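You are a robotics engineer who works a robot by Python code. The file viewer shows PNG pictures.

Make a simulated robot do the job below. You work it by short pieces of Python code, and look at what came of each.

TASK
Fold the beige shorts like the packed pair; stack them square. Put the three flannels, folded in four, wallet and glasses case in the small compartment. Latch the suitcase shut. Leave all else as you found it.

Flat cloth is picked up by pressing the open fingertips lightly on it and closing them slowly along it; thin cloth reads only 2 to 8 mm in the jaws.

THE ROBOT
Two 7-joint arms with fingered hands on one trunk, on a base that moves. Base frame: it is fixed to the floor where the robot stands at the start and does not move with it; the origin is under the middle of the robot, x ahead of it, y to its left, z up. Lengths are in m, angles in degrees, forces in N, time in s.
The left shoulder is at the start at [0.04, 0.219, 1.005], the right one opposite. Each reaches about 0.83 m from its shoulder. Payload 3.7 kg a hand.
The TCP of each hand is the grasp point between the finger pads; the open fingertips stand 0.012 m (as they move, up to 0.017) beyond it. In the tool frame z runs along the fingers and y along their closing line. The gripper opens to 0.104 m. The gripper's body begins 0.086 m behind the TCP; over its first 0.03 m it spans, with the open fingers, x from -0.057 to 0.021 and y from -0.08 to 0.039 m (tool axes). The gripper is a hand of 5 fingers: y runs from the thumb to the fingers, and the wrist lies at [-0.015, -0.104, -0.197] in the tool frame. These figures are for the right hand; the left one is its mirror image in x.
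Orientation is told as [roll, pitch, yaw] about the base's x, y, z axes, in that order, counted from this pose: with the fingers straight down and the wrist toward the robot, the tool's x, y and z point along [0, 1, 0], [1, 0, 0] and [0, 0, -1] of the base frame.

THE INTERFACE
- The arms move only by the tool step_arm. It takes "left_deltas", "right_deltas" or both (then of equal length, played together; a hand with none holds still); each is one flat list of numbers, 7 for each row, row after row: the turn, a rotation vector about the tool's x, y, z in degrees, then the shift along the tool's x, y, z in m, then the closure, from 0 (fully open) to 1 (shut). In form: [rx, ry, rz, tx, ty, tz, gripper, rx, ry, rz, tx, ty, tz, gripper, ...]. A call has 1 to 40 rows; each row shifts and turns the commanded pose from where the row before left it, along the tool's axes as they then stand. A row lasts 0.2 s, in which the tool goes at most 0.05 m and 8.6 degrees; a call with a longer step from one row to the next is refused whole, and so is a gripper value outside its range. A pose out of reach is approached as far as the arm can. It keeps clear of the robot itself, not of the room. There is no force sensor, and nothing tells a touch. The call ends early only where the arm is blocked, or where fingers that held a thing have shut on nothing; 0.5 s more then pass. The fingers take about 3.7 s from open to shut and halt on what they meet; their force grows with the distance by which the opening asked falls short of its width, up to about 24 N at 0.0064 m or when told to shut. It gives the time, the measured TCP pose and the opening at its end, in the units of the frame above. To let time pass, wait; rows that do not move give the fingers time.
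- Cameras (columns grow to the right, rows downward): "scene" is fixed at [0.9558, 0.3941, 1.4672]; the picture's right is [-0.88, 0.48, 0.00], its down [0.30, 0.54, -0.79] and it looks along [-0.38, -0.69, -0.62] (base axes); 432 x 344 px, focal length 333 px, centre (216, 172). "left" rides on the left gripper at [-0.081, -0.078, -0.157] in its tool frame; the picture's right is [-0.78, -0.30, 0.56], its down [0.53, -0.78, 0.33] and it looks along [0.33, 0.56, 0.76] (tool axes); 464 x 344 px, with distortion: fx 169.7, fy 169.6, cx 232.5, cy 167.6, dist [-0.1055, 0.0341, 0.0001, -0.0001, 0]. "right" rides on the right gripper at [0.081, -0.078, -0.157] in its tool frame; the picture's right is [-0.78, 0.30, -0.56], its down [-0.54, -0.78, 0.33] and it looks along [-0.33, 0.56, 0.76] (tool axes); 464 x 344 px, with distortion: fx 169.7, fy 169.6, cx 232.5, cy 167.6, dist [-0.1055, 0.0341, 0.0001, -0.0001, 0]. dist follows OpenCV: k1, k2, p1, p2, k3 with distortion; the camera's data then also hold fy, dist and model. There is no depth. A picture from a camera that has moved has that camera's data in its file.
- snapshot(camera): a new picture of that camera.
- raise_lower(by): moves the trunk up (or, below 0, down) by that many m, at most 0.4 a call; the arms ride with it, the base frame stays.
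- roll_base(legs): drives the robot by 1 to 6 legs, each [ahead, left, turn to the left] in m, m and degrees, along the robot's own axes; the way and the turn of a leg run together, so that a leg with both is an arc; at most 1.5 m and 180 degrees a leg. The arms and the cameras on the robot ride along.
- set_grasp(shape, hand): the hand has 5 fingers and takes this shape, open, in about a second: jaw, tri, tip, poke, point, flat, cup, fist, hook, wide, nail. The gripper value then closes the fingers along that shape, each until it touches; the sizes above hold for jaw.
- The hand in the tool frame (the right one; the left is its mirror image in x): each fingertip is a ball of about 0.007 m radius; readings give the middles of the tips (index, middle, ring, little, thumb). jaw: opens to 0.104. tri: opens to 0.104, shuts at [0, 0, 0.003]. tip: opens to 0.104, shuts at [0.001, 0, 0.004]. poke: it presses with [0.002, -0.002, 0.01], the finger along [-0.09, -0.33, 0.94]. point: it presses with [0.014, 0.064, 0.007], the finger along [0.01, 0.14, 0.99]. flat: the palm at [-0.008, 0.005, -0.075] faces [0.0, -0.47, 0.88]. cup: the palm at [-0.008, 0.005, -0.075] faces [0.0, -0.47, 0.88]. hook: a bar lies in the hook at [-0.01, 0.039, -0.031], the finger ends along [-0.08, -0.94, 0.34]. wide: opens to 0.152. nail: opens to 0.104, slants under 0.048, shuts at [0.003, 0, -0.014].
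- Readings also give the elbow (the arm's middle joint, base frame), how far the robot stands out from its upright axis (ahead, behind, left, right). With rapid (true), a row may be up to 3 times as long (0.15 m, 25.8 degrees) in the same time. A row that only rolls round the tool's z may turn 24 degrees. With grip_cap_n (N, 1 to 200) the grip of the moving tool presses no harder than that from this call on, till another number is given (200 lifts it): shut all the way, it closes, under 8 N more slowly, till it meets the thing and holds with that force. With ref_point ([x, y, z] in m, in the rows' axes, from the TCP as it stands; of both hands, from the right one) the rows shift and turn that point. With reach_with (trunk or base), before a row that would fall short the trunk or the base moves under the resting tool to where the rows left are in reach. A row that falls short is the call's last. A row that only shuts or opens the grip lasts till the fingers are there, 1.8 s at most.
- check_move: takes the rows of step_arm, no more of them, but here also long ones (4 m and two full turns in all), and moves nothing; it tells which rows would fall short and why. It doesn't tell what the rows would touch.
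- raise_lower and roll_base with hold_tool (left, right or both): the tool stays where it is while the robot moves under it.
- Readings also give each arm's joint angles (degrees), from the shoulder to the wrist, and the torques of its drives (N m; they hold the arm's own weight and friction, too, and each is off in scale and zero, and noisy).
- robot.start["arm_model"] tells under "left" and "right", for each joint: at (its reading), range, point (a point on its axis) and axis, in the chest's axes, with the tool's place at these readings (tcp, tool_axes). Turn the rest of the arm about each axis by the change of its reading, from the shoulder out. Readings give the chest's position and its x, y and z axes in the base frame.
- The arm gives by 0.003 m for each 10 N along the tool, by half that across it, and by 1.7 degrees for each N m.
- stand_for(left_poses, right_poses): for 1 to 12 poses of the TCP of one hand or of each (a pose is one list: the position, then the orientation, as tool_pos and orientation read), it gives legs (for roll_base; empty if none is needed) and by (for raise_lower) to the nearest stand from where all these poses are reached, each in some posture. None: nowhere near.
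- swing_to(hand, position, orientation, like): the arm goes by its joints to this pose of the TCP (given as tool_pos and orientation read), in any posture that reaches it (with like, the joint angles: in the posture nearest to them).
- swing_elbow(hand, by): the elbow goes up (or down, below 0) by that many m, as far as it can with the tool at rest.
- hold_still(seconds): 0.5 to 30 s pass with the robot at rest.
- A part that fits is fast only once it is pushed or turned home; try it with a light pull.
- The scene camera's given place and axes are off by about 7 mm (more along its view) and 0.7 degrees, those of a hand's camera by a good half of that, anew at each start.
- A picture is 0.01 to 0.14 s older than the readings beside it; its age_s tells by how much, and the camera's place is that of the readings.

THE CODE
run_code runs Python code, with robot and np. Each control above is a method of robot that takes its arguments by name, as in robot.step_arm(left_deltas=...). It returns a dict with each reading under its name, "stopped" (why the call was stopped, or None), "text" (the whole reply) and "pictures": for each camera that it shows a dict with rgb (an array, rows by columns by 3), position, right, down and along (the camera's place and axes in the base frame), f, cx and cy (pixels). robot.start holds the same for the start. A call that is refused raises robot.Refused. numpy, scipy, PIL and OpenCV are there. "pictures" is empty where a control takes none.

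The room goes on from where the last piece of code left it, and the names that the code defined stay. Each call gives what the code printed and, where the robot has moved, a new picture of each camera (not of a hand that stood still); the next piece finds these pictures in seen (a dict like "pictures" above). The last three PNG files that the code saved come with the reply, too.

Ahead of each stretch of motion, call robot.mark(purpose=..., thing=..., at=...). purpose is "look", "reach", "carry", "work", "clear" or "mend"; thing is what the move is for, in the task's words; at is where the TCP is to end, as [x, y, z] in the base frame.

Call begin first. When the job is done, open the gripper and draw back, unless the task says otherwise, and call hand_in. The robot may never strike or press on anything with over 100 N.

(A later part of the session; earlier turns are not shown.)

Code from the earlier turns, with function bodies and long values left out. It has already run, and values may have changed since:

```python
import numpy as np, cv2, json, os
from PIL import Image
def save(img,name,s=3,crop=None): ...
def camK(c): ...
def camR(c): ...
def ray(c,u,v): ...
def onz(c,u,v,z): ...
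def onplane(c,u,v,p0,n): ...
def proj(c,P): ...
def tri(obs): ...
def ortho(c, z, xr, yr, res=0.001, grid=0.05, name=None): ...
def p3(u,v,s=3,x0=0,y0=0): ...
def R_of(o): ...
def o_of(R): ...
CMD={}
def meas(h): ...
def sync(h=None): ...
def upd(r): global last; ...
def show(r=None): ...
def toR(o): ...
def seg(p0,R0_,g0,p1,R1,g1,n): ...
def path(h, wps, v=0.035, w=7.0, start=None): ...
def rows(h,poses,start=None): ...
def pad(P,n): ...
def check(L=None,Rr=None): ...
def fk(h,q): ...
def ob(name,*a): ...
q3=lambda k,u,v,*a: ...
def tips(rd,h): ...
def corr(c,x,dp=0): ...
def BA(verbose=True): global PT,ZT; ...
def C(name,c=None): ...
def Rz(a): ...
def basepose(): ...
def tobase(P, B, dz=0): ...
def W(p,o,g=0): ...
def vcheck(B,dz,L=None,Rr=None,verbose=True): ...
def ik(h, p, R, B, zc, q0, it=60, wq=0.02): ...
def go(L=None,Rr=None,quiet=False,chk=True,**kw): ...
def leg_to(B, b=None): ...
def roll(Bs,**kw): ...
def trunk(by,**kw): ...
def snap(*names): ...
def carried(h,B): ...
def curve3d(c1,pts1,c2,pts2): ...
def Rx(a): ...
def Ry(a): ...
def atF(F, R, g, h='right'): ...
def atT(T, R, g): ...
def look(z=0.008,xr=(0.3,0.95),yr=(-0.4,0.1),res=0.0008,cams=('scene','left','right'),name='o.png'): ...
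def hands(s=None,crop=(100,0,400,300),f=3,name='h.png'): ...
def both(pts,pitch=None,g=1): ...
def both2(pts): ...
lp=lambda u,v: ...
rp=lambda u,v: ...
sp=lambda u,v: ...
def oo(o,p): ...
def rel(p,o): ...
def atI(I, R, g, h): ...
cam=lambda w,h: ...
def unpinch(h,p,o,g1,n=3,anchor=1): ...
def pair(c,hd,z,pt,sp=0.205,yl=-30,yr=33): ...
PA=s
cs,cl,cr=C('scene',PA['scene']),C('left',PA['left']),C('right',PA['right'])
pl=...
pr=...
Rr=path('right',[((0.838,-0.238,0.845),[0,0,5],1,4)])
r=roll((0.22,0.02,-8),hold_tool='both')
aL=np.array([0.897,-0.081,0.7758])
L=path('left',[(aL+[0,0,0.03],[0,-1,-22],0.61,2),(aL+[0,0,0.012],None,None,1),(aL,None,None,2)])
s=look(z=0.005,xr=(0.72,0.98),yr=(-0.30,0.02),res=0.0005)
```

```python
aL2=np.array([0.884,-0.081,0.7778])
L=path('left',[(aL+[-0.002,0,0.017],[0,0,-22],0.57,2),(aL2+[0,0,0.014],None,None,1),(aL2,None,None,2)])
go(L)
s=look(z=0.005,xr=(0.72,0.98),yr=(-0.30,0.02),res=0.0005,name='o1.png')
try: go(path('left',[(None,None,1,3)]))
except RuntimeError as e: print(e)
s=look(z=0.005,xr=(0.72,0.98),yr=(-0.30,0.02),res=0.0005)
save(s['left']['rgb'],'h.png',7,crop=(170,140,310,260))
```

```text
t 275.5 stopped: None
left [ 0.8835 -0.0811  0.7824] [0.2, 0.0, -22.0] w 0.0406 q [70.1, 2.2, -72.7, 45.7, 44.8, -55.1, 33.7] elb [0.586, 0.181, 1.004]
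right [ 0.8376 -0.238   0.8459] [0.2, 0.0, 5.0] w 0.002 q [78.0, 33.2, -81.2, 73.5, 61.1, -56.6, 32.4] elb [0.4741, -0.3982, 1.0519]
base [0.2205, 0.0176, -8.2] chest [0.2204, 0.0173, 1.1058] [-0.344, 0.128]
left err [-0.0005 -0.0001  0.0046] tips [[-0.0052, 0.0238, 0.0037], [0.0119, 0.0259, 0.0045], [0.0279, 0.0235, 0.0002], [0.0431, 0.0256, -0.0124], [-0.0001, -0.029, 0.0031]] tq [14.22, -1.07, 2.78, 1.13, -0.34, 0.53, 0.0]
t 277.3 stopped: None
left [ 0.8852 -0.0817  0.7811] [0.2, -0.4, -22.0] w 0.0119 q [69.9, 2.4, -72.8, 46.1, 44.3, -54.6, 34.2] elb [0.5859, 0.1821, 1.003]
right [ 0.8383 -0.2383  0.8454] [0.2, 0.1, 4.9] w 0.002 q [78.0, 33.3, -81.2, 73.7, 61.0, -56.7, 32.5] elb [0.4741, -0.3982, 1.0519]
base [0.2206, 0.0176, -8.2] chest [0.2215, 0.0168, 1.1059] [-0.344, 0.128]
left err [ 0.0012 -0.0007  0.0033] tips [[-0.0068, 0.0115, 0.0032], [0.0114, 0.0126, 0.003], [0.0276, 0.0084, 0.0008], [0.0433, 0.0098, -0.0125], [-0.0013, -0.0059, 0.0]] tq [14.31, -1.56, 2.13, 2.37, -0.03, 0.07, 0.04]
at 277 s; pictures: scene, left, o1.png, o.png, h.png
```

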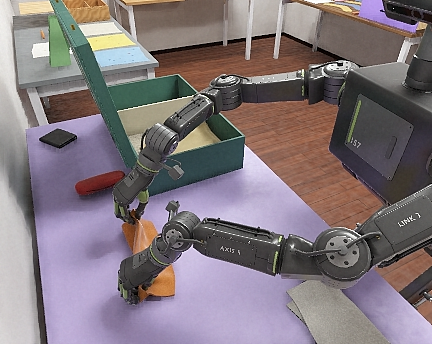

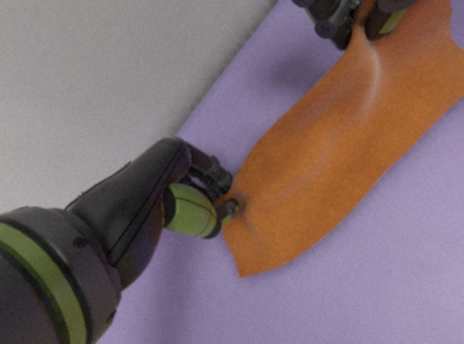

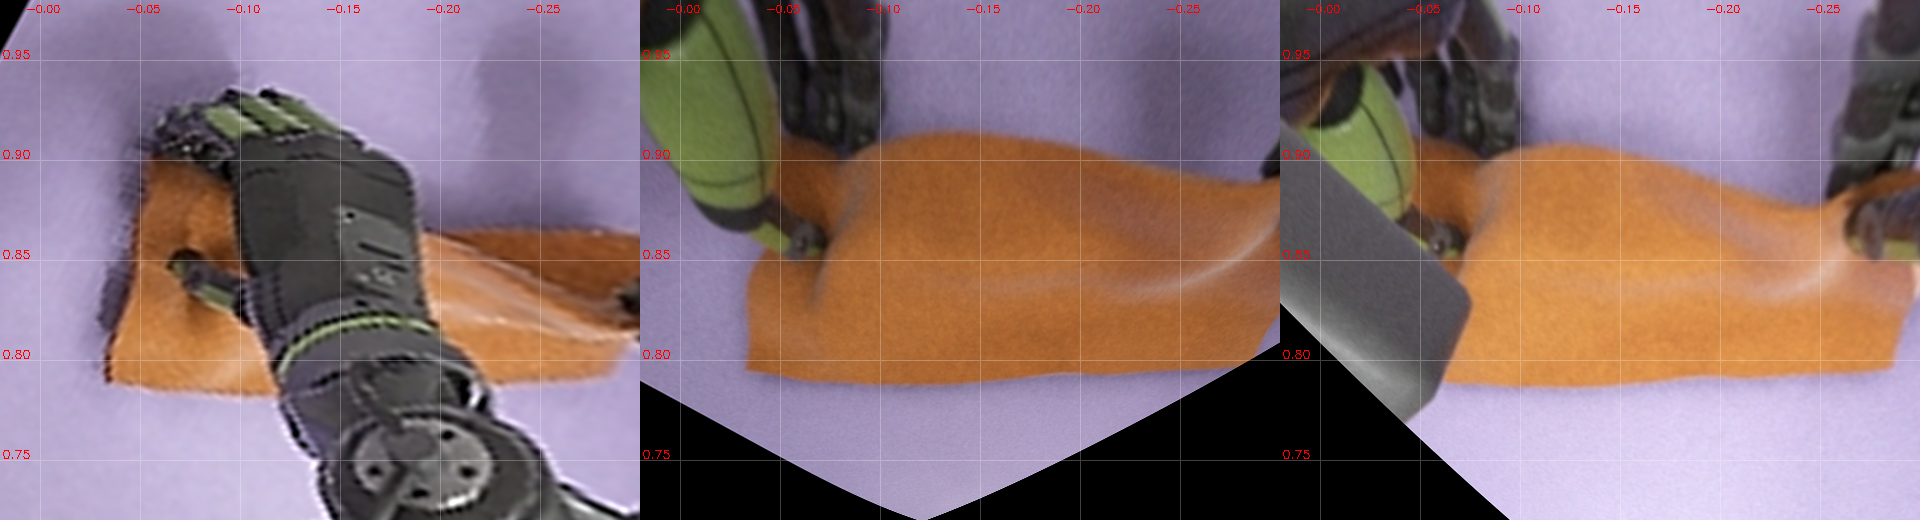

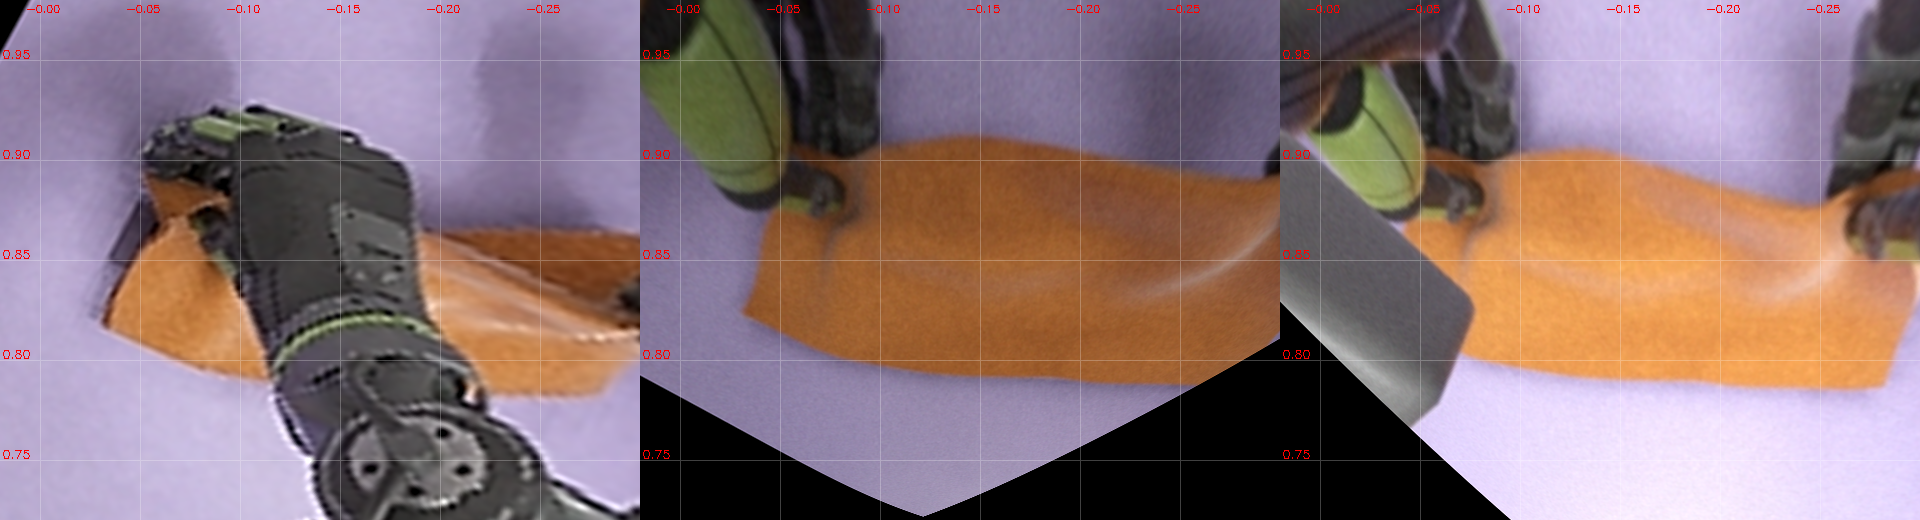

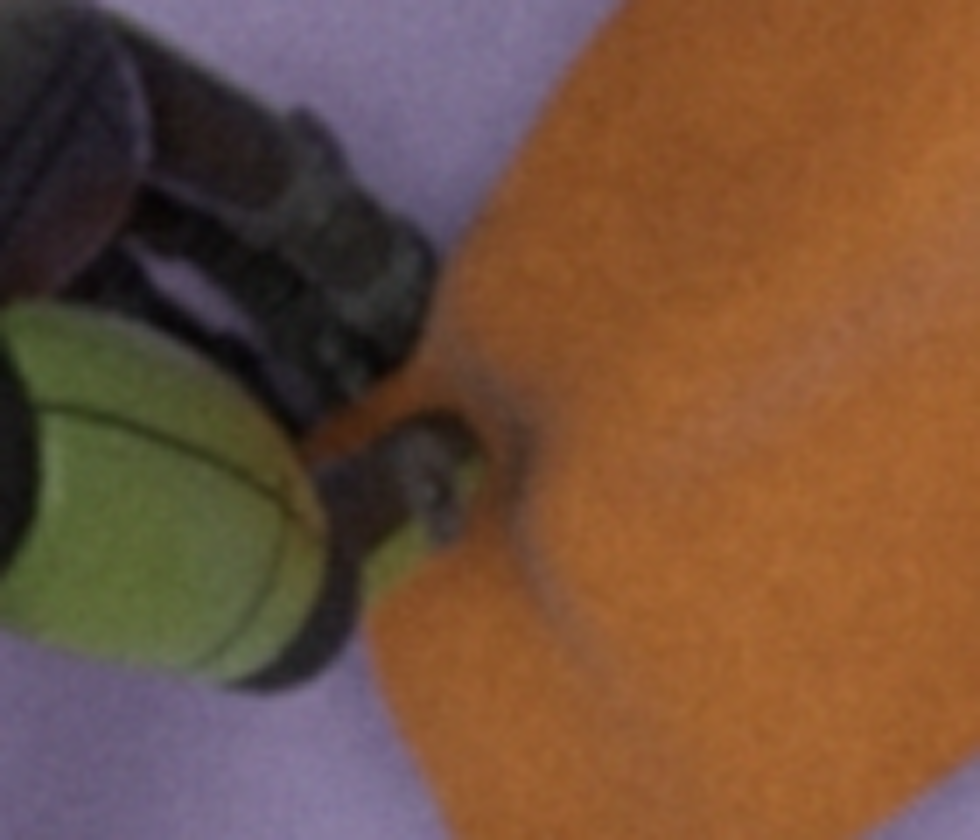

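```python
robot.mark(purpose='work',thing='orange flannel (first fold)',at=[0.88,-0.05,0.915])
kw=dict(yl=-14.5,yr=14.5)
a1,b1=pair((0.862,-0.155),-10,0.865,0,0.182,**kw); a2,b2=pair((0.87,-0.14),-4,0.92,0,0.188,**kw)
L=path('left',[(aL2+[0,0,0.022],None,1,2),(a1[0],a1[1],1,3),(a2[0],a2[1],1,3)])
Rr=path('right',[(None,None,1,2),(b1[0],b1[1],1,3),(b2[0],b2[1],1,3)])
print([(round(np.linalg.norm(cam(a,'left')-cam(b,'right')),3),round(np.linalg.norm(a[0]-b[0]),3)) for a,b in zip(L,Rr)])
try: go(L,Rr)
except RuntimeError as e: print(e)
s=snap('scene'); save(s['scene']['rgb'],'s.png',5,crop=(60,160,260,330))
hands()
```

```text
[(np.float64(0.073), np.float64(0.173)), (np.float64(0.065), np.float64(0.169)), (np.float64(0.059), np.float64(0.172)), (np.float64(0.059), np.float64(0.176)), (np.float64(0.064), np.float64(0.182)), (np.float64(0.066), np.float64(0.184)), (np.float64(0.068), np.float64(0.186)), (np.float64(0.07), np.float64(0.188))]
t 279.6 stopped: None
left [ 0.8762 -0.0476  0.9209] [-0.3, -0.1, -18.5] w 0.003 q [81.3, 11.8, -70.1, 63.6, 51.1, -72.4, 39.4] elb [0.6041, 0.232, 1.065]
right [ 0.8639 -0.2319  0.9204] [0.2, -0.1, 10.5] w 0.002 q [84.7, 28.9, -76.7, 65.0, 70.1, -62.0, 18.5] elb [0.4921, -0.3789, 1.0841]
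base [0.2206, 0.0176, -8.2] chest [0.2226, 0.0168, 1.1057] [-0.344, 0.128]
left err [-0.0004 -0.0014  0.0009] tips [[-0.001, 0.0114, 0.0043], [0.0115, 0.0098, 0.0054], [0.0286, 0.0018, 0.0002], [0.0419, 0.004, -0.0113], [0.0001, -0.0059, 0.0015]] tq [17.62, 2.47, 4.9, 1.02, -1.01, -0.08, 0.04]
right err [0.0005 0.0019 0.0004] tips [[0.0027, 0.0107, 0.0046], [-0.0114, 0.0083, 0.0042], [-0.0281, 0.0027, 0.0004], [-0.0431, 0.0055, -0.0124], [-0.0008, -0.0039, 0.0016]] tq [19.16, 2.64, 5.23, 0.54, -0.91, 0.41, -0.06]
at 280 s; pictures: scene, right, left, s.png, h.png
```

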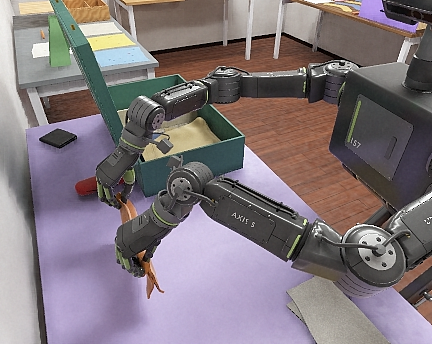

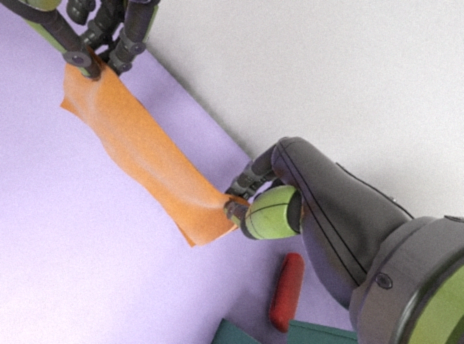

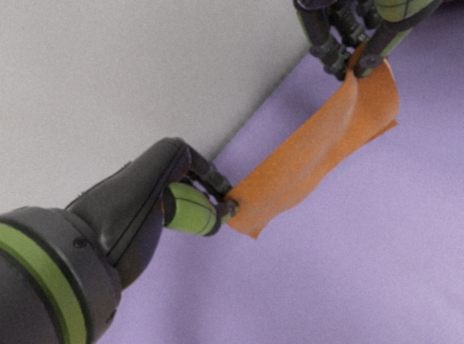

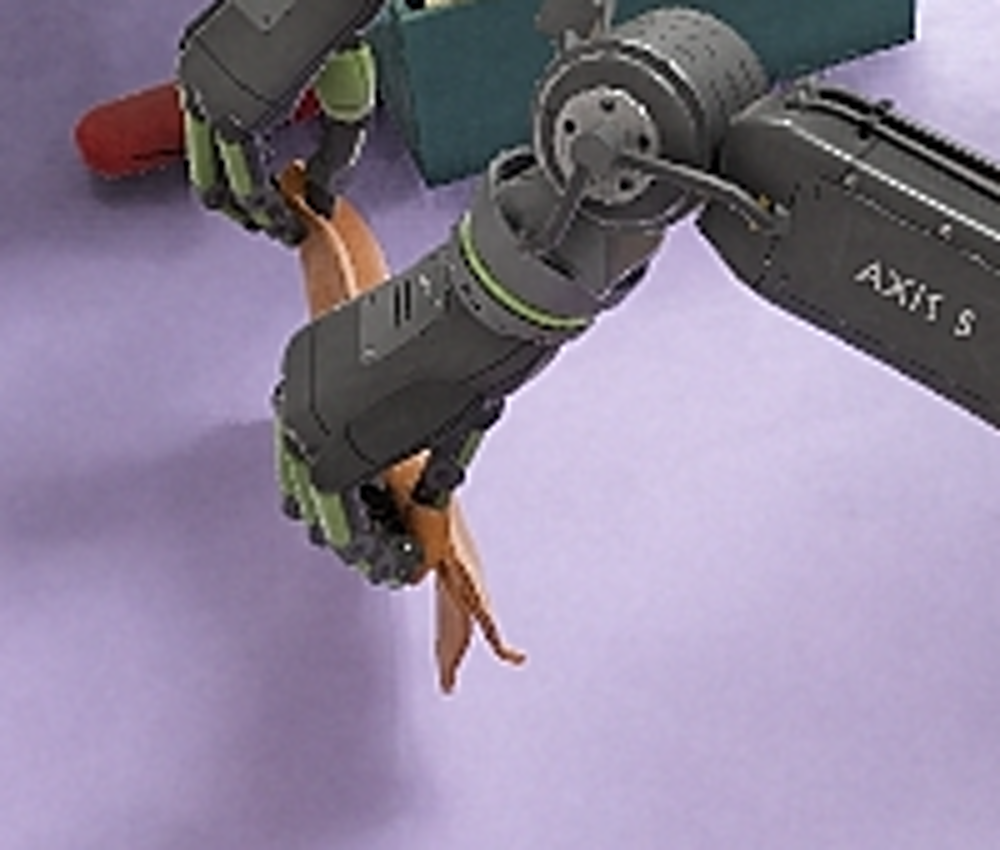

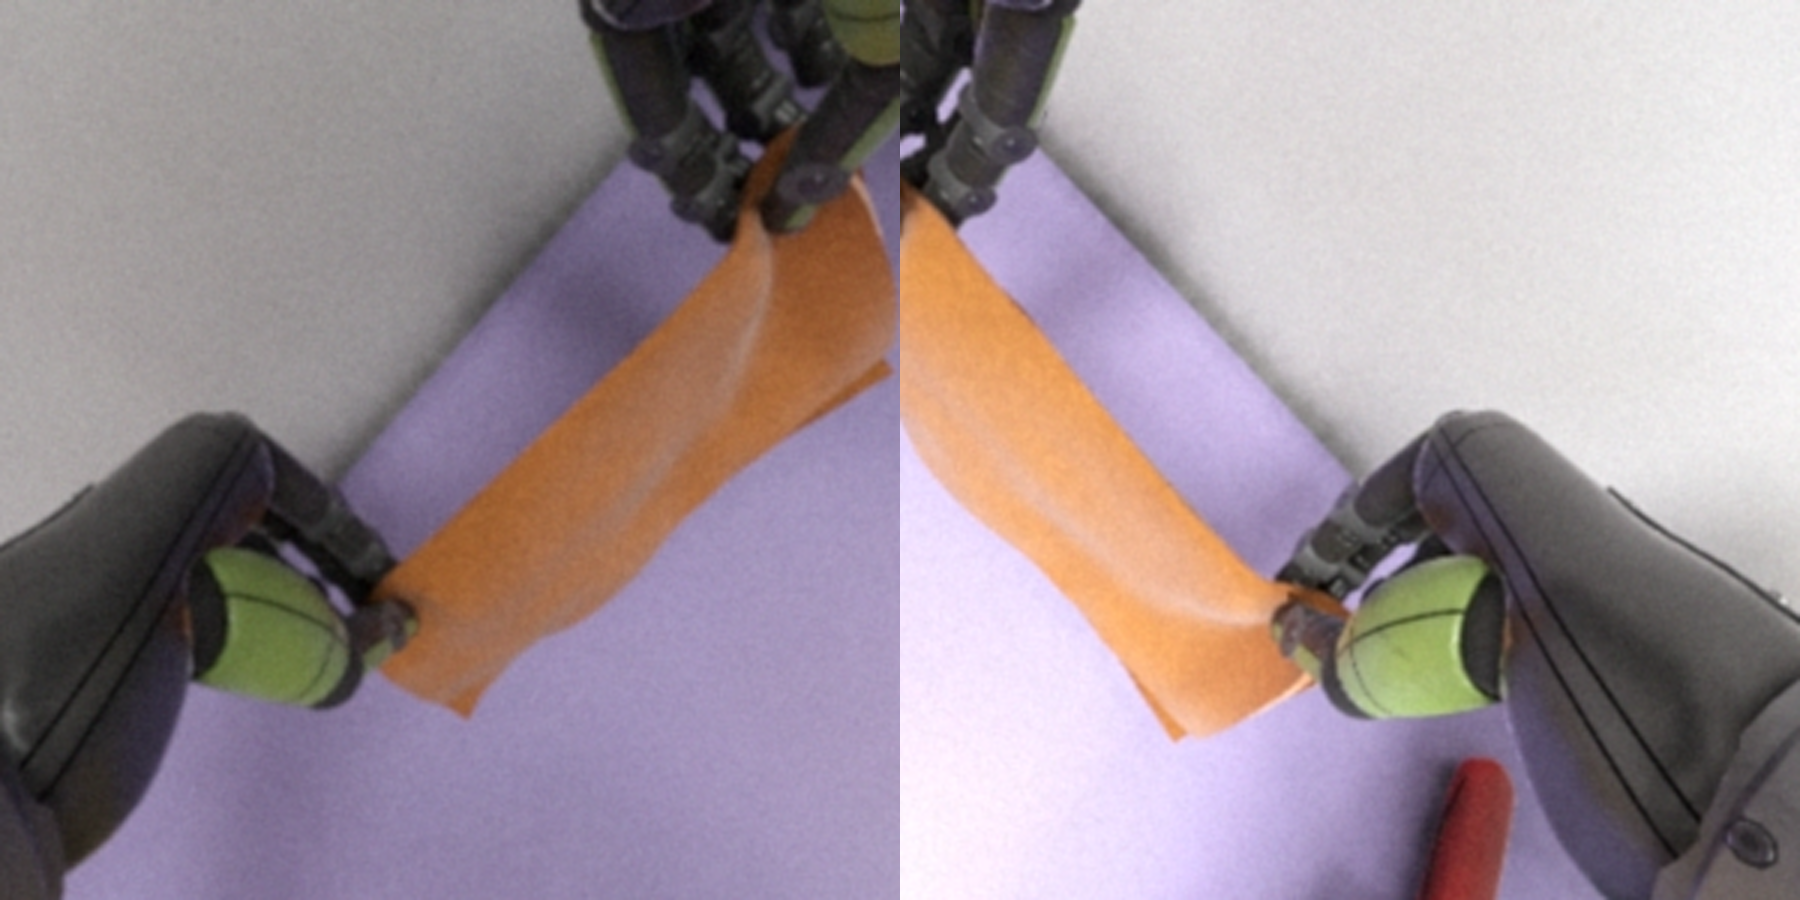

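```python
robot.mark(purpose='work',thing='orange flannel (first fold)',at=[0.60,-0.03,0.79])
r=trunk(0.12,hold_tool='both'); show(r); assert not r['stopped']
seq2=[(pair((x,y),-2,z,pt,0.190,**kw),n) for x,y,z,pt,n in [(0.845,-0.135,0.89,-2,1),(0.795,-0.13,0.863,-6,2),(0.73,-0.128,0.845,-10,2),(0.675,-0.126,0.815,-15,2),(0.63,-0.125,0.796,-19,2),(0.595,-0.125,0.790,-20,2)]]
L=path('left',[(a[0],a[1],1,n) for (a,b),n in seq2]); Rr=path('right',[(b[0],b[1],1,n) for (a,b),n in seq2])
try: go(L,Rr)
except RuntimeError as e: print(e)
s=look(z=0.005,xr=(0.52,0.80),yr=(-0.30,0.04),res=0.0005)
```

```text
t 282.4 stopped: None
left [ 0.8765 -0.0474  0.9204] [-0.3, 0.0, -18.4] w 0.003 q [70.9, 10.9, -74.3, 59.6, 44.3, -60.6, 41.9] elb [0.591, 0.2291, 1.126]
right [ 0.8638 -0.2318  0.9204] [0.2, 0.0, 10.5] w 0.002 q [74.6, 27.5, -80.9, 61.3, 65.6, -49.3, 19.4] elb [0.4881, -0.3711, 1.15]
base [0.2206, 0.0176, -8.2] chest [0.2234, 0.0168, 1.2235] [-0.464, 0.008]
t 285.1 stopped: None
left [ 0.5988 -0.0289  0.7906] [5.5, -19.7, -17.8] w 0.0026 q [37.3, 22.4, -95.7, 109.6, -22.1, -85.5, 87.4] elb [0.4821, 0.306, 0.9861]
right [ 0.5919 -0.2213  0.7895] [-5.4, -19.3, 13.5] w 0.002 q [22.7, 57.7, -73.4, 117.1, -23.0, -43.8, 78.3] elb [0.268, -0.4701, 1.0569]
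base [0.2205, 0.0176, -8.2] chest [0.2196, 0.017, 1.2261] [-0.464, 0.008]
left err [0.0005 0.0012 0.0006] tips [[-0.0013, 0.0123, 0.005], [0.0115, 0.0098, 0.0054], [0.0286, 0.0018, 0.0002], [0.0419, 0.004, -0.0113], [0.0001, -0.005, 0.0006]] tq [8.52, 1.65, 3.16, 3.37, -0.61, -0.83, -0.02]
right err [ 0.0002 -0.0014 -0.0005] tips [[0.0028, 0.0116, 0.0048], [-0.0114, 0.0083, 0.0042], [-0.0281, 0.0027, 0.0004], [-0.0431, 0.0055, -0.0124], [0.0009, -0.0045, 0.0006]] tq [7.49, 8.06, 4.26, 2.81, -0.82, -0.69, -0.17]
at 285 s; pictures: scene, right, left
```

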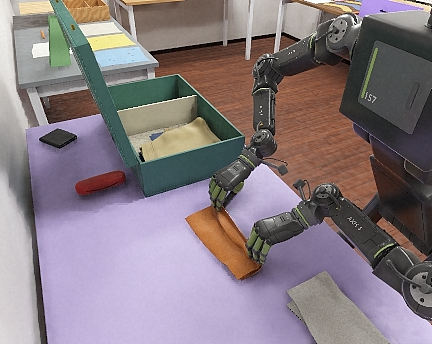

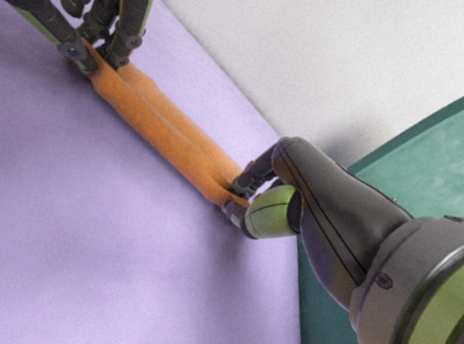

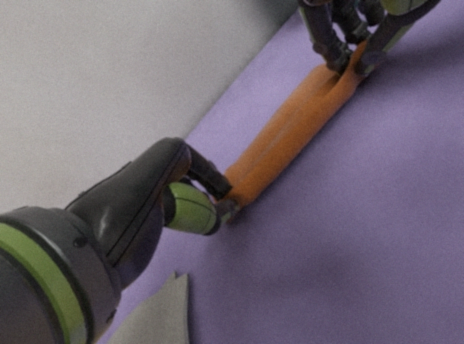

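```python
s=look(z=0.005,xr=(0.52,0.80),yr=(-0.30,0.04),res=0.00055,name='o3.png')
save(s['scene']['rgb'],'s.png',10,crop=(175,190,285,290))
```

```text
at 285 s; pictures: o3.png, s.png
```

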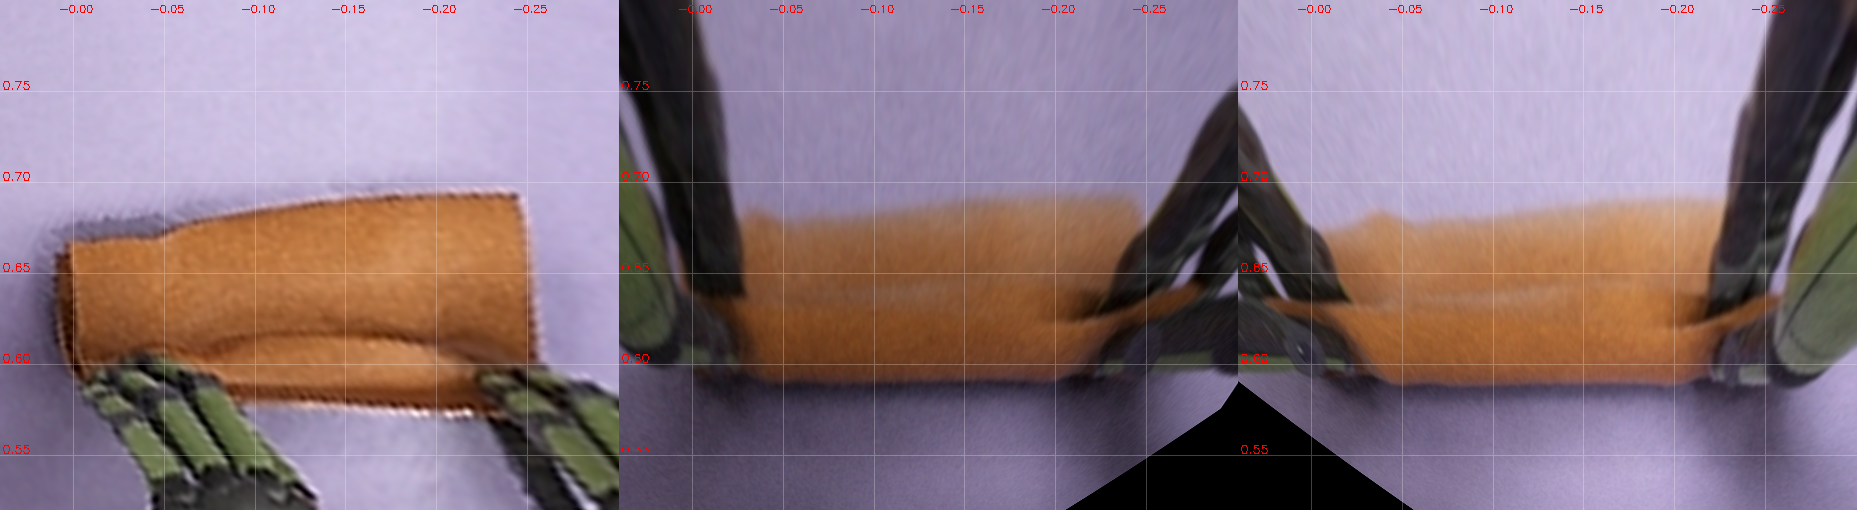

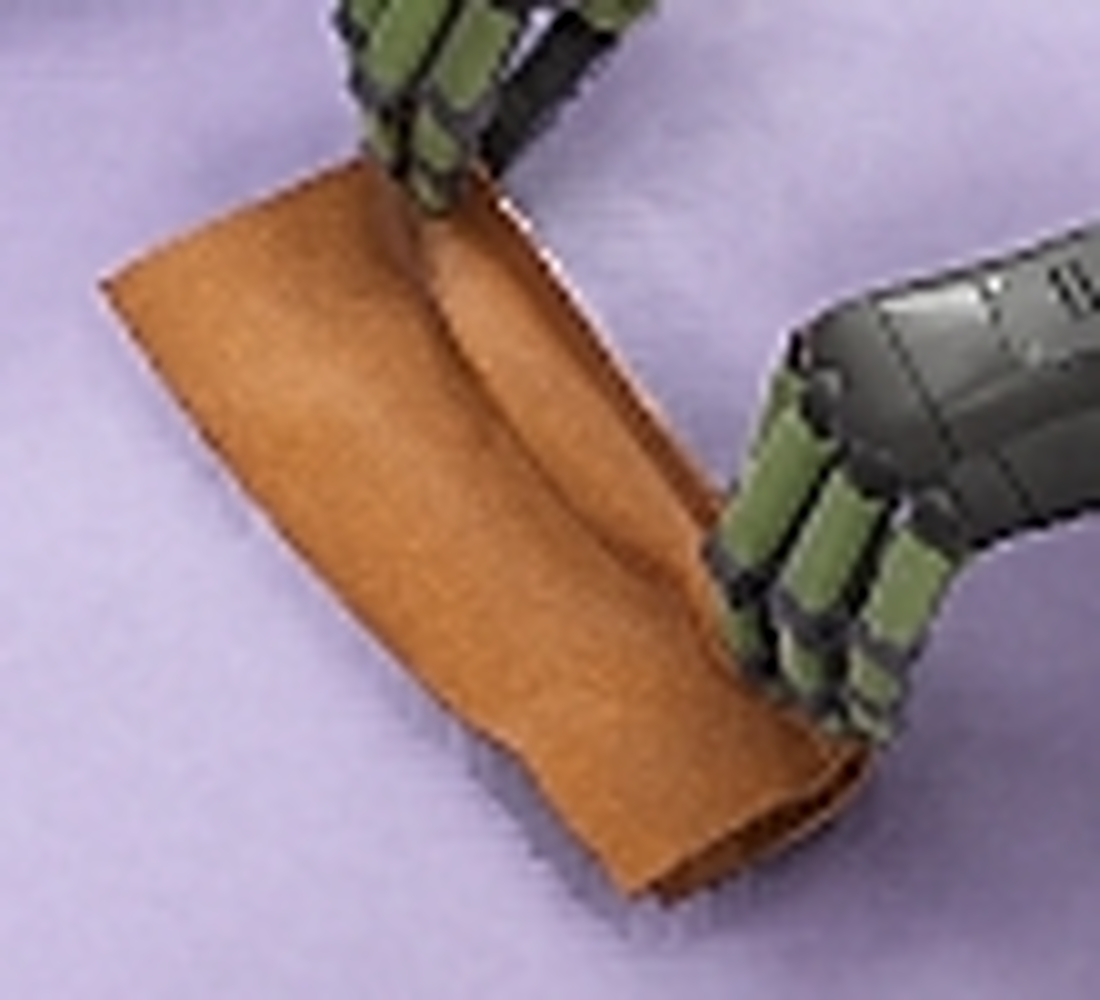

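```python
robot.mark(purpose='clear',thing='orange flannel',at=[0.66,-0.02,0.87])
def rel2(h,dy):
    p,R=CMD[h]; o=o_of(R)
    return [(p+[-0.004,0,0.002],None,0.72,1),(p+[-0.007,0,0.007],None,0.68,2),(p+[-0.003,0,0.04],None,0.6,2),(p+[0.05,dy,0.08],[0,-4,o[2]*2.2],0.4,4)]
L=path('left',rel2('left',0.03)); Rr=path('right',rel2('right',0.0))
go(L,Rr)
s=look(z=0.005,xr=(0.50,0.78),yr=(-0.30,0.04),res=0.00055,name='o3.png')
for B in [(0.20,0.33,0),(0.16,0.33,0),(0.20,0.30,8)]:
    Ls=[W((0.74,0.48,0.86),[0,0,-50]),W((0.742,0.48,0.778),[0,0,-83]),W((0.74,0.48,0.93),[0,0,-83]),W((0.70,0.48,0.98),[0,0,-10])]
    Rs=[W((0.56,0.20,0.86),[0,0,50]),W((0.54,0.228,0.778),[0,0,90]),W((0.56,0.20,0.93),[0,0,90]),W((0.66,0.15,0.98),[0,0,10])]
    vcheck(B,0,L=Ls,Rr=Rs)
```

```text
t 287.4 stopped: None
left [0.6486 0.003  0.8692] [0.2, -4.0, -38.4] w 0.0604 q [58.2, 38.6, -87.8, 117.8, 24.9, -61.4, 59.6] elb [0.5341, 0.3789, 1.0909]
right [ 0.6422 -0.2214  0.869 ] [-0.1, -4.0, 29.6] w 0.0601 q [59.3, 60.1, -85.6, 113.5, 47.0, -38.0, 29.6] elb [0.341, -0.4879, 1.1389]
base [0.2206, 0.0176, -8.3] chest [0.222, 0.0174, 1.2265] [-0.464, 0.008]
left err [ 0.0003  0.0031 -0.0008] tips [[-0.006, 0.0382, 0.0038], [0.011, 0.0385, 0.0038], [0.0287, 0.0391, 0.0001], [0.0437, 0.041, -0.0122], [-0.0005, -0.0384, 0.0032]] tq [11.59, 0.91, 5.61, 3.14, -0.69, 0.61, 0.04]
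right err [ 0.0005 -0.0015 -0.001 ] tips [[0.006, 0.0384, 0.0042], [-0.0113, 0.0376, 0.0041], [-0.028, 0.0385, -0.0003], [-0.0432, 0.0413, -0.0118], [0.0, -0.0392, 0.0026]] tq [11.07, 4.02, 5.73, 2.6, -0.36, 0.68, 0.04]
(0.2, 0.33, 0) 0 every row is in reach
(0.16, 0.33, 0) 0 every row is in reach
(0.2, 0.3, 8) 0 every row is in reach
at 287 s; pictures: scene, right, left, o3.png
```

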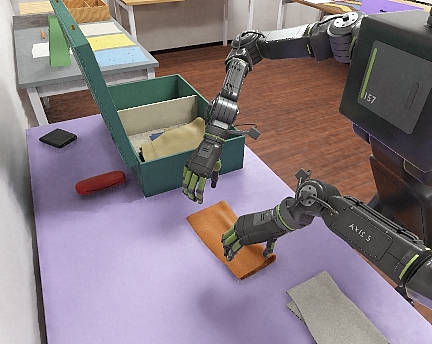

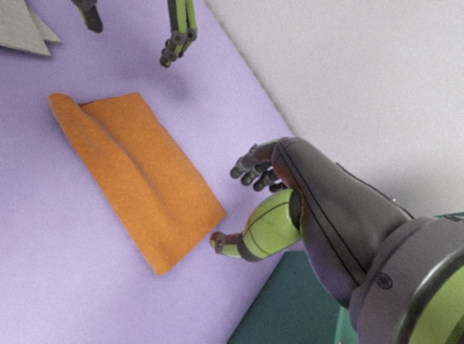

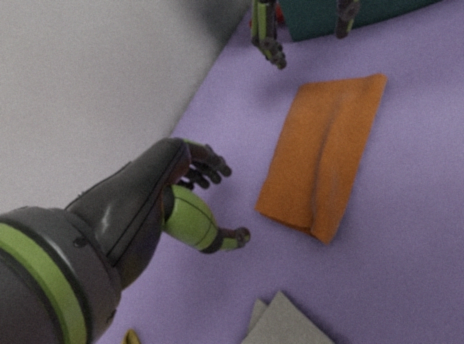

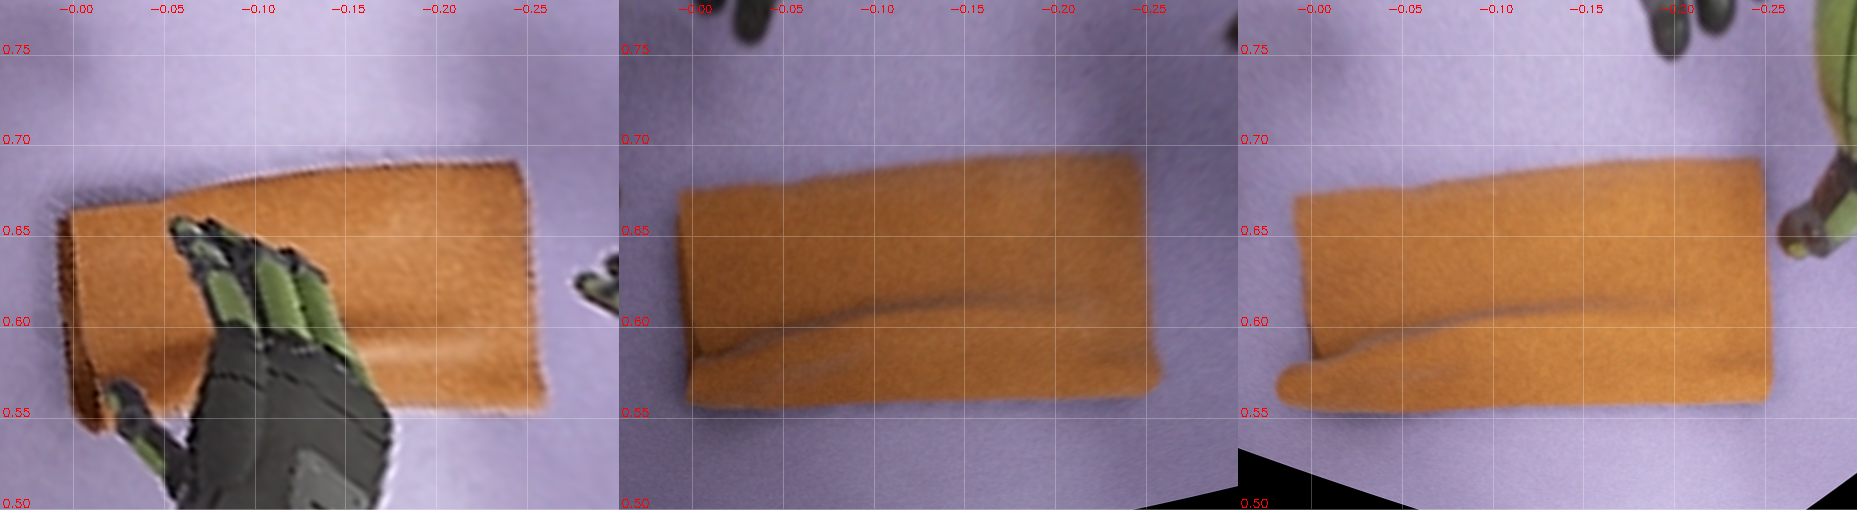

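```python
robot.mark(purpose='reach',thing='yellow and white flannels (second fold)',at=[0.742,0.485,0.85])
r=roll((0.19,0.33,0)); assert not r['stopped']
L=path('left',[((0.742,0.487,0.85),[0,-1,-83],0.33,8)])
Rr=path('right',[((0.54,0.225,0.85),[0,-1,90],0.4,8)])
print([round(np.linalg.norm(cam(a,'left')-cam(b,'right')),3) for a,b in zip(L,Rr)])
go(L,Rr)
s=snap('scene','left','right')
Image.fromarray(np.hstack([ortho(C(k,s[k]),ZT+0.005,(0.62,0.88),(0.31,0.66),0.0004) for k in ('left','right')])).save('oy.png')
Image.fromarray(np.hstack([ortho(C(k,s[k]),ZT+0.005,(0.42,0.66),(0.05,0.40),0.00055) for k in ('scene','left','right')])).save('ow.png')
```

```text
t 289.7 stopped: None
left [0.6155 0.3722 0.8695] [0.4, -3.9, -30.4] w 0.0604 q [58.3, 38.3, -87.8, 117.6, 25.0, -61.7, 59.6] elb [0.451, 0.73, 1.0899]
right [0.6399 0.1499 0.8684] [-0.1, -4.0, 37.4] w 0.0607 q [59.3, 60.0, -85.6, 113.6, 46.8, -38.3, 29.8] elb [0.379, -0.154, 1.1389]
base [0.1882, 0.3301, -0.1] chest [0.1906, 0.327, 1.2265] [-0.464, 0.007]
[np.float64(0.216), np.float64(0.249), np.float64(0.283), np.float64(0.319), np.float64(0.354), np.float64(0.389), np.float64(0.423), np.float64(0.456)]
t 292.3 stopped: None
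left [0.7421 0.4896 0.8491] [0.0, -1.3, -82.9] w 0.0673 q [69.7, 34.5, -88.2, 61.1, 117.7, -55.6, -72.1] elb [0.4838, 0.7131, 1.1332]
right [0.5401 0.2262 0.8497] [0.3, -0.9, 90.1] w 0.0607 q [67.8, 51.7, -98.4, 112.7, 90.2, -39.5, -38.4] elb [0.4221, -0.1251, 1.1441]
base [0.1882, 0.3304, -0.1] chest [0.1912, 0.3307, 1.226] [-0.464, 0.007]
left err [ 0.0001  0.0026 -0.0009] tips [[-0.0061, 0.0411, 0.0038], [0.0114, 0.0411, 0.0034], [0.0278, 0.0419, -0.0004], [0.0412, 0.0398, -0.0118], [-0.0007, -0.0421, 0.0032]] tq [15.8, 1.71, 5.23, 1.68, 0.53, 0.38, 0.08]
right err [ 0.0001  0.0012 -0.0003] tips [[0.006, 0.0384, 0.0042], [-0.0113, 0.0376, 0.0041], [-0.028, 0.0385, -0.0003], [-0.0405, 0.0363, -0.0114], [0.0, -0.0392, 0.0026]] tq [11.48, 2.28, 5.25, 2.88, 0.26, 0.76, -0.03]
at 292 s; pictures: scene, right, left, oy.png, ow.png
```

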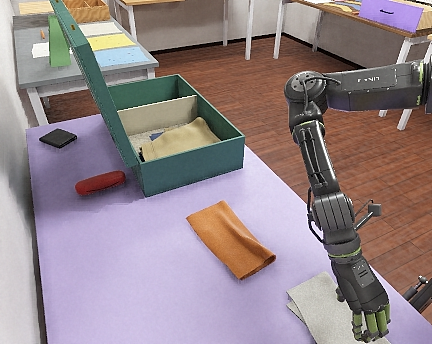

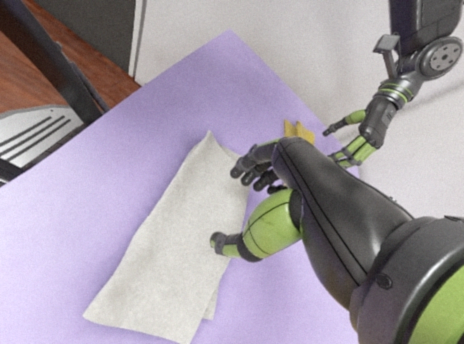

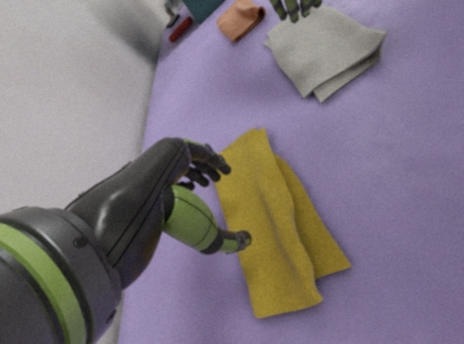

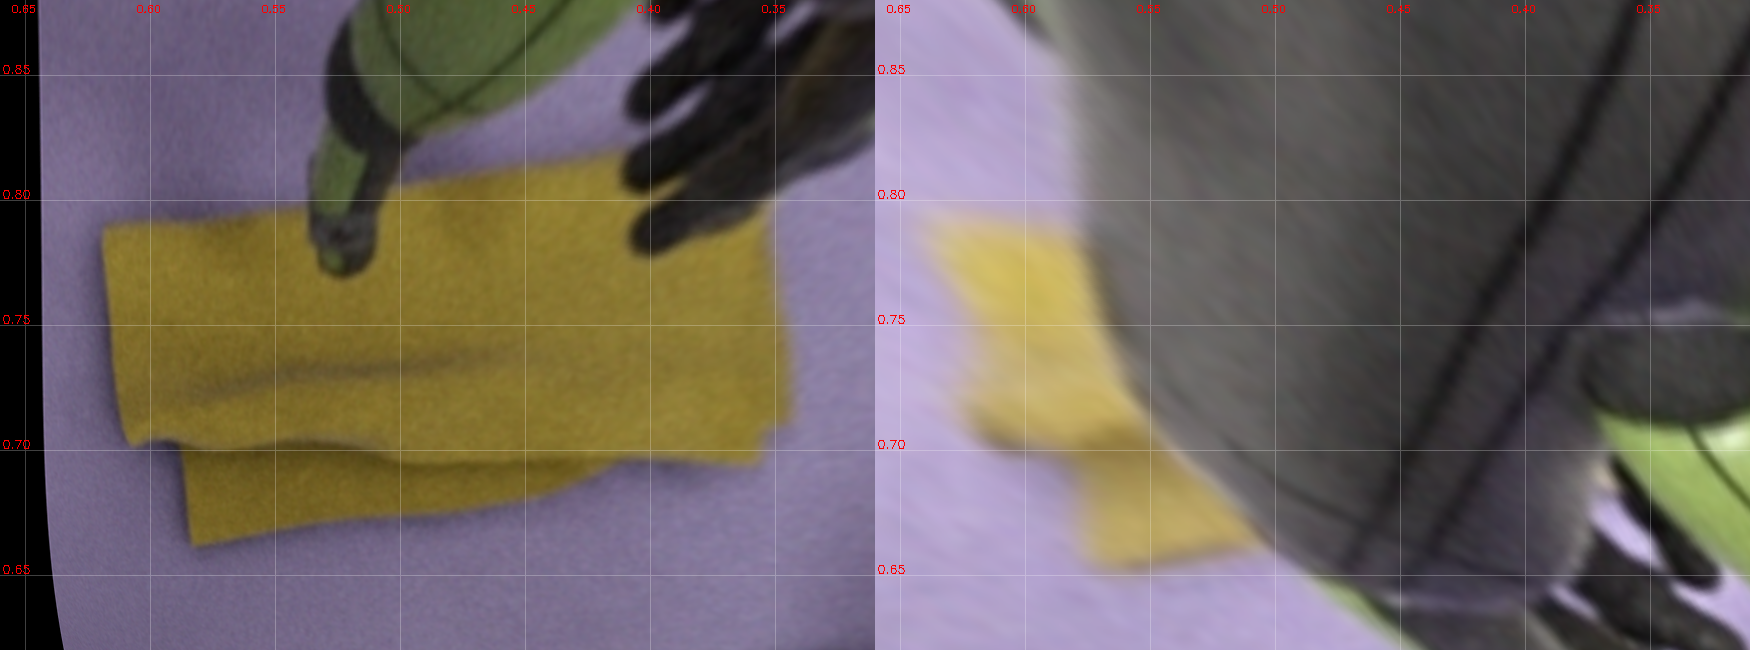

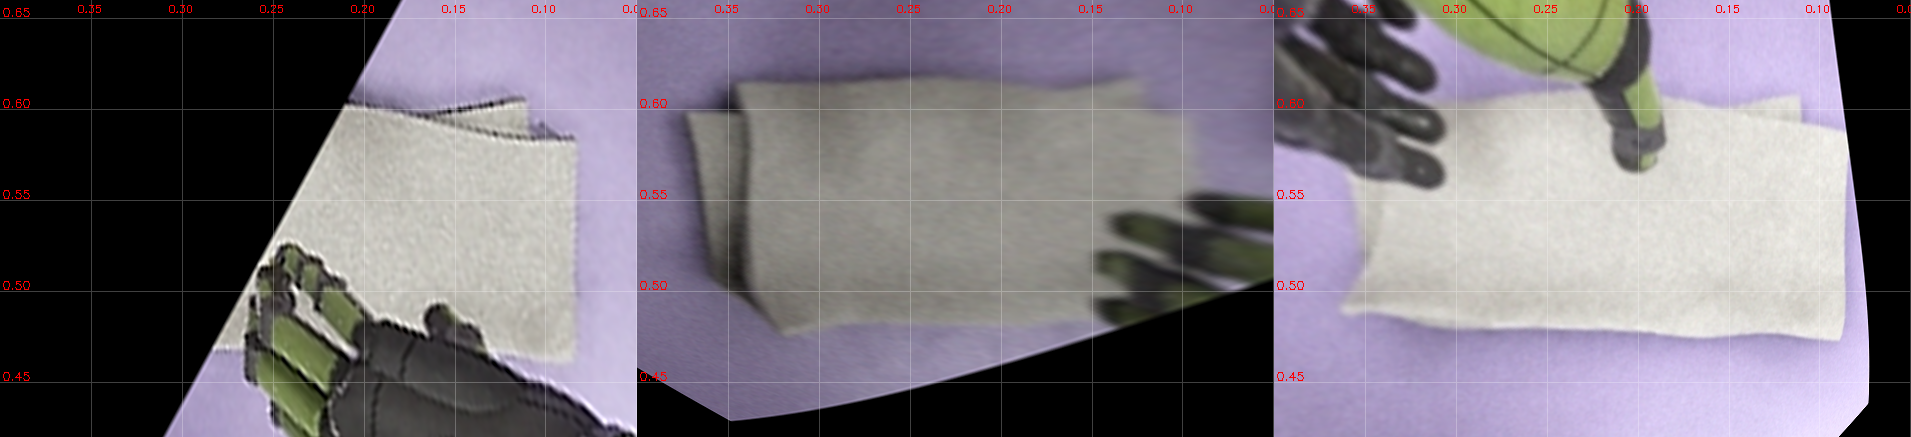

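```python
aL=np.array([0.743,0.476,0.7775]); aR=np.array([0.539,0.220,0.7758])
L=path('left',[(aL+[0,0,0.025],[0,-1,-84],None,2),(aL+[0,0,0.010],None,None,1),(aL,None,None,2)])
Rr=path('right',[(aR+[0,0,0.025],[0,-1,88],None,2),(aR+[0,0,0.010],None,None,1),(aR,None,None,2)])
go(L,Rr)
robot.mark(purpose='work',thing='yellow and white flannels (second fold)',at=aL.tolist())
try: go(path('left',[(None,None,1,4)]),path('right',[(None,None,1,4)]))
except RuntimeError as e: print(e)
s=snap('scene','left','right')
Image.fromarray(np.hstack([ortho(C('left',s['left']),ZT+0.005,(0.62,0.88),(0.31,0.66),0.0004),ortho(C('right',s['right']),ZT+0.005,(0.41,0.67),(0.05,0.40),0.0004)])).save('oy.png')
hands(s,crop=(60,0,420,344),f=2.5)
```

```text
t 293.8 stopped: None
left [0.7435 0.478  0.7811] [0.0, -1.4, -84.1] w 0.0677 q [62.3, 25.9, -84.7, 46.2, 118.2, -55.7, -82.9] elb [0.489, 0.6712, 1.091]
right [0.5394 0.2213 0.7788] [-0.1, -0.7, 88.2] w 0.0607 q [59.4, 48.3, -99.7, 103.8, 87.4, -32.7, -43.3] elb [0.42, -0.112, 1.109]
base [0.1881, 0.3304, -0.1] chest [0.1889, 0.3303, 1.2262] [-0.464, 0.007]
left err [0.0005 0.002  0.0036] tips [[-0.0061, 0.0411, 0.0038], [0.0109, 0.0416, 0.0026], [0.0278, 0.0419, -0.0004], [0.0412, 0.0398, -0.0118], [0.0004, -0.0431, 0.0032]] tq [13.13, 0.52, 2.31, 0.66, 0.04, 0.44, -0.05]
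right err [0.0004 0.0013 0.003 ] tips [[0.006, 0.0384, 0.0042], [-0.0105, 0.0372, 0.0042], [-0.028, 0.0385, -0.0003], [-0.0405, 0.0363, -0.0114], [0.0003, -0.0394, 0.0024]] tq [9.5, 1.53, 3.23, 1.43, -0.09, 0.29, -0.02]
t 295.9 stopped: None
left [0.7443 0.477  0.7808] [0.0, -1.7, -84.2] w 0.0182 q [62.2, 25.9, -84.5, 46.0, 118.4, -55.7, -83.3] elb [0.4889, 0.67, 1.0908]
right [0.5395 0.2234 0.7788] [-0.2, -1.1, 88.3] w 0.0188 q [59.3, 48.3, -99.6, 103.8, 87.7, -32.5, -43.6] elb [0.4198, -0.1121, 1.1082]
base [0.1882, 0.3304, -0.1] chest [0.1897, 0.3303, 1.2259] [-0.464, 0.007]
left err [0.0013 0.001  0.0033] tips [[-0.0062, 0.0152, 0.0038], [0.011, 0.0156, 0.0035], [0.0279, 0.0118, 0.0006], [0.0434, 0.014, -0.0117], [-0.0019, -0.0062, -0.0008]] tq [13.0, 1.73, 2.16, 0.52, -0.17, -0.08, -0.02]
right err [0.0005 0.0034 0.003 ] tips [[0.0052, 0.0159, 0.0034], [-0.0108, 0.0161, 0.0031], [-0.0267, 0.0123, 0.0007], [-0.0424, 0.013, -0.0119], [0.0022, -0.005, -0.0007]] tq [9.32, 3.95, 2.77, 1.27, -0.29, -0.14, -0.1]
Traceback (most recent call last):
  File "code110", line 9, in <module>
    Image.fromarray(np.hstack([ortho(C('left',s['left']),ZT+0.005,(0.62,0.88),(0.31,0.66),0.0004),ortho(C('right',s['right']),ZT+0.005,(0.41,0.67),(0.05,0.40),0.0004)])).save('oy.png')
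                    ~~~~~~~~~^^^^^^^^^^^^^^^^^^^^^^^^^^^^^^^^^^^^^^^^^^^^^^^^^^^^^^^^^^^^^^^^^^^^^^^^^^^^^^^^^^^^^^^^^^^^^^^^^^^^^^^^^^^^^^^^^^^^^^^^^^^^^^^^^^^^^^^^^^^
ValueError: all the input array dimensions except for the concatenation axis must match exactly, but along dimension 0, the array at index 0 has size 650 and the array at index 1 has size 651
at 296 s; pictures: scene, right, left
```

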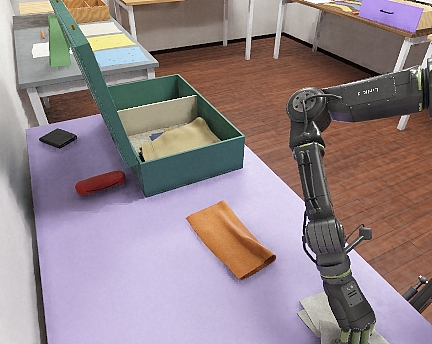

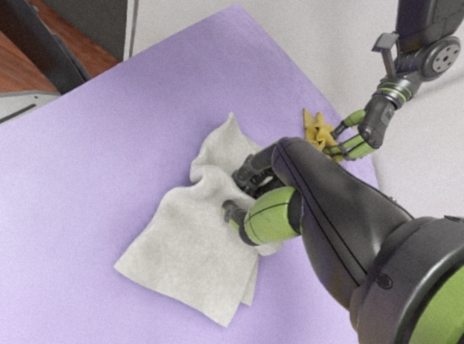

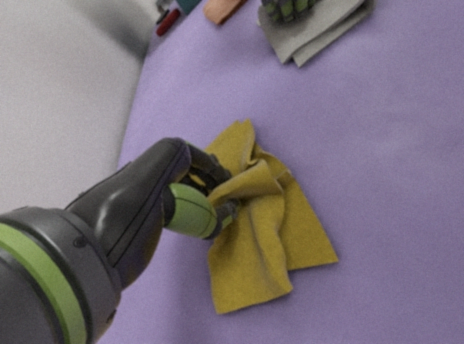

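```python
robot.mark(purpose='carry',thing='yellow and white flannels',at=[0.68,0.46,0.99])
L=path('left',[(aL+[0,0,0.025],None,1,2),(aL+[0,0,0.15],[0,0,-84],1,5),((0.69,0.47,0.99),[0,0,-35],1,8)])
Rr=path('right',[(aR+[0,0,0.025],None,1,2),(aR+[0.01,0,0.15],[0,0,88],1,5),((0.68,0.19,0.99),[0,0,35],1,8)])
try: go(L,Rr)
except RuntimeError as e: print(e)
s=snap('scene','left','right')
hands(s,crop=(0,0,464,344),f=2)
```

```text
t 299.9 stopped: None
left [0.6903 0.4732 0.9894] [-0.2, -0.3, -35.1] w 0.0056 q [93.6, 50.9, -102.2, 109.8, 69.5, -47.1, 32.8] elb [0.4428, 0.7831, 1.2371]
right [0.6801 0.1914 0.9898] [-0.3, 0.2, 35.0] w 0.0059 q [83.3, 51.6, -89.0, 112.1, 65.8, -55.0, 31.7] elb [0.4388, -0.1251, 1.203]
base [0.1882, 0.3304, -0.1] chest [0.191, 0.331, 1.2272] [-0.464, 0.007]
left err [ 0.0003  0.0032 -0.0006] tips [[-0.0035, 0.0118, 0.0049], [0.0118, 0.0138, 0.0046], [0.0276, 0.0061, 0.001], [0.0429, 0.0047, -0.0112], [0.0031, -0.0076, 0.0016]] tq [13.6, -0.72, 6.81, -0.2, -0.31, 0.75, 0.06]
right err [ 0.0001  0.0014 -0.0002] tips [[0.009, 0.0128, 0.0058], [-0.0097, 0.0148, 0.0054], [-0.0287, 0.0067, 0.0003], [-0.0423, 0.0059, -0.0123], [-0.0004, -0.0078, 0.0008]] tq [13.6, 1.06, 6.28, 1.22, -0.39, 0.76, 0.0]
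at 301 s; pictures: scene, right, left, h.png
```

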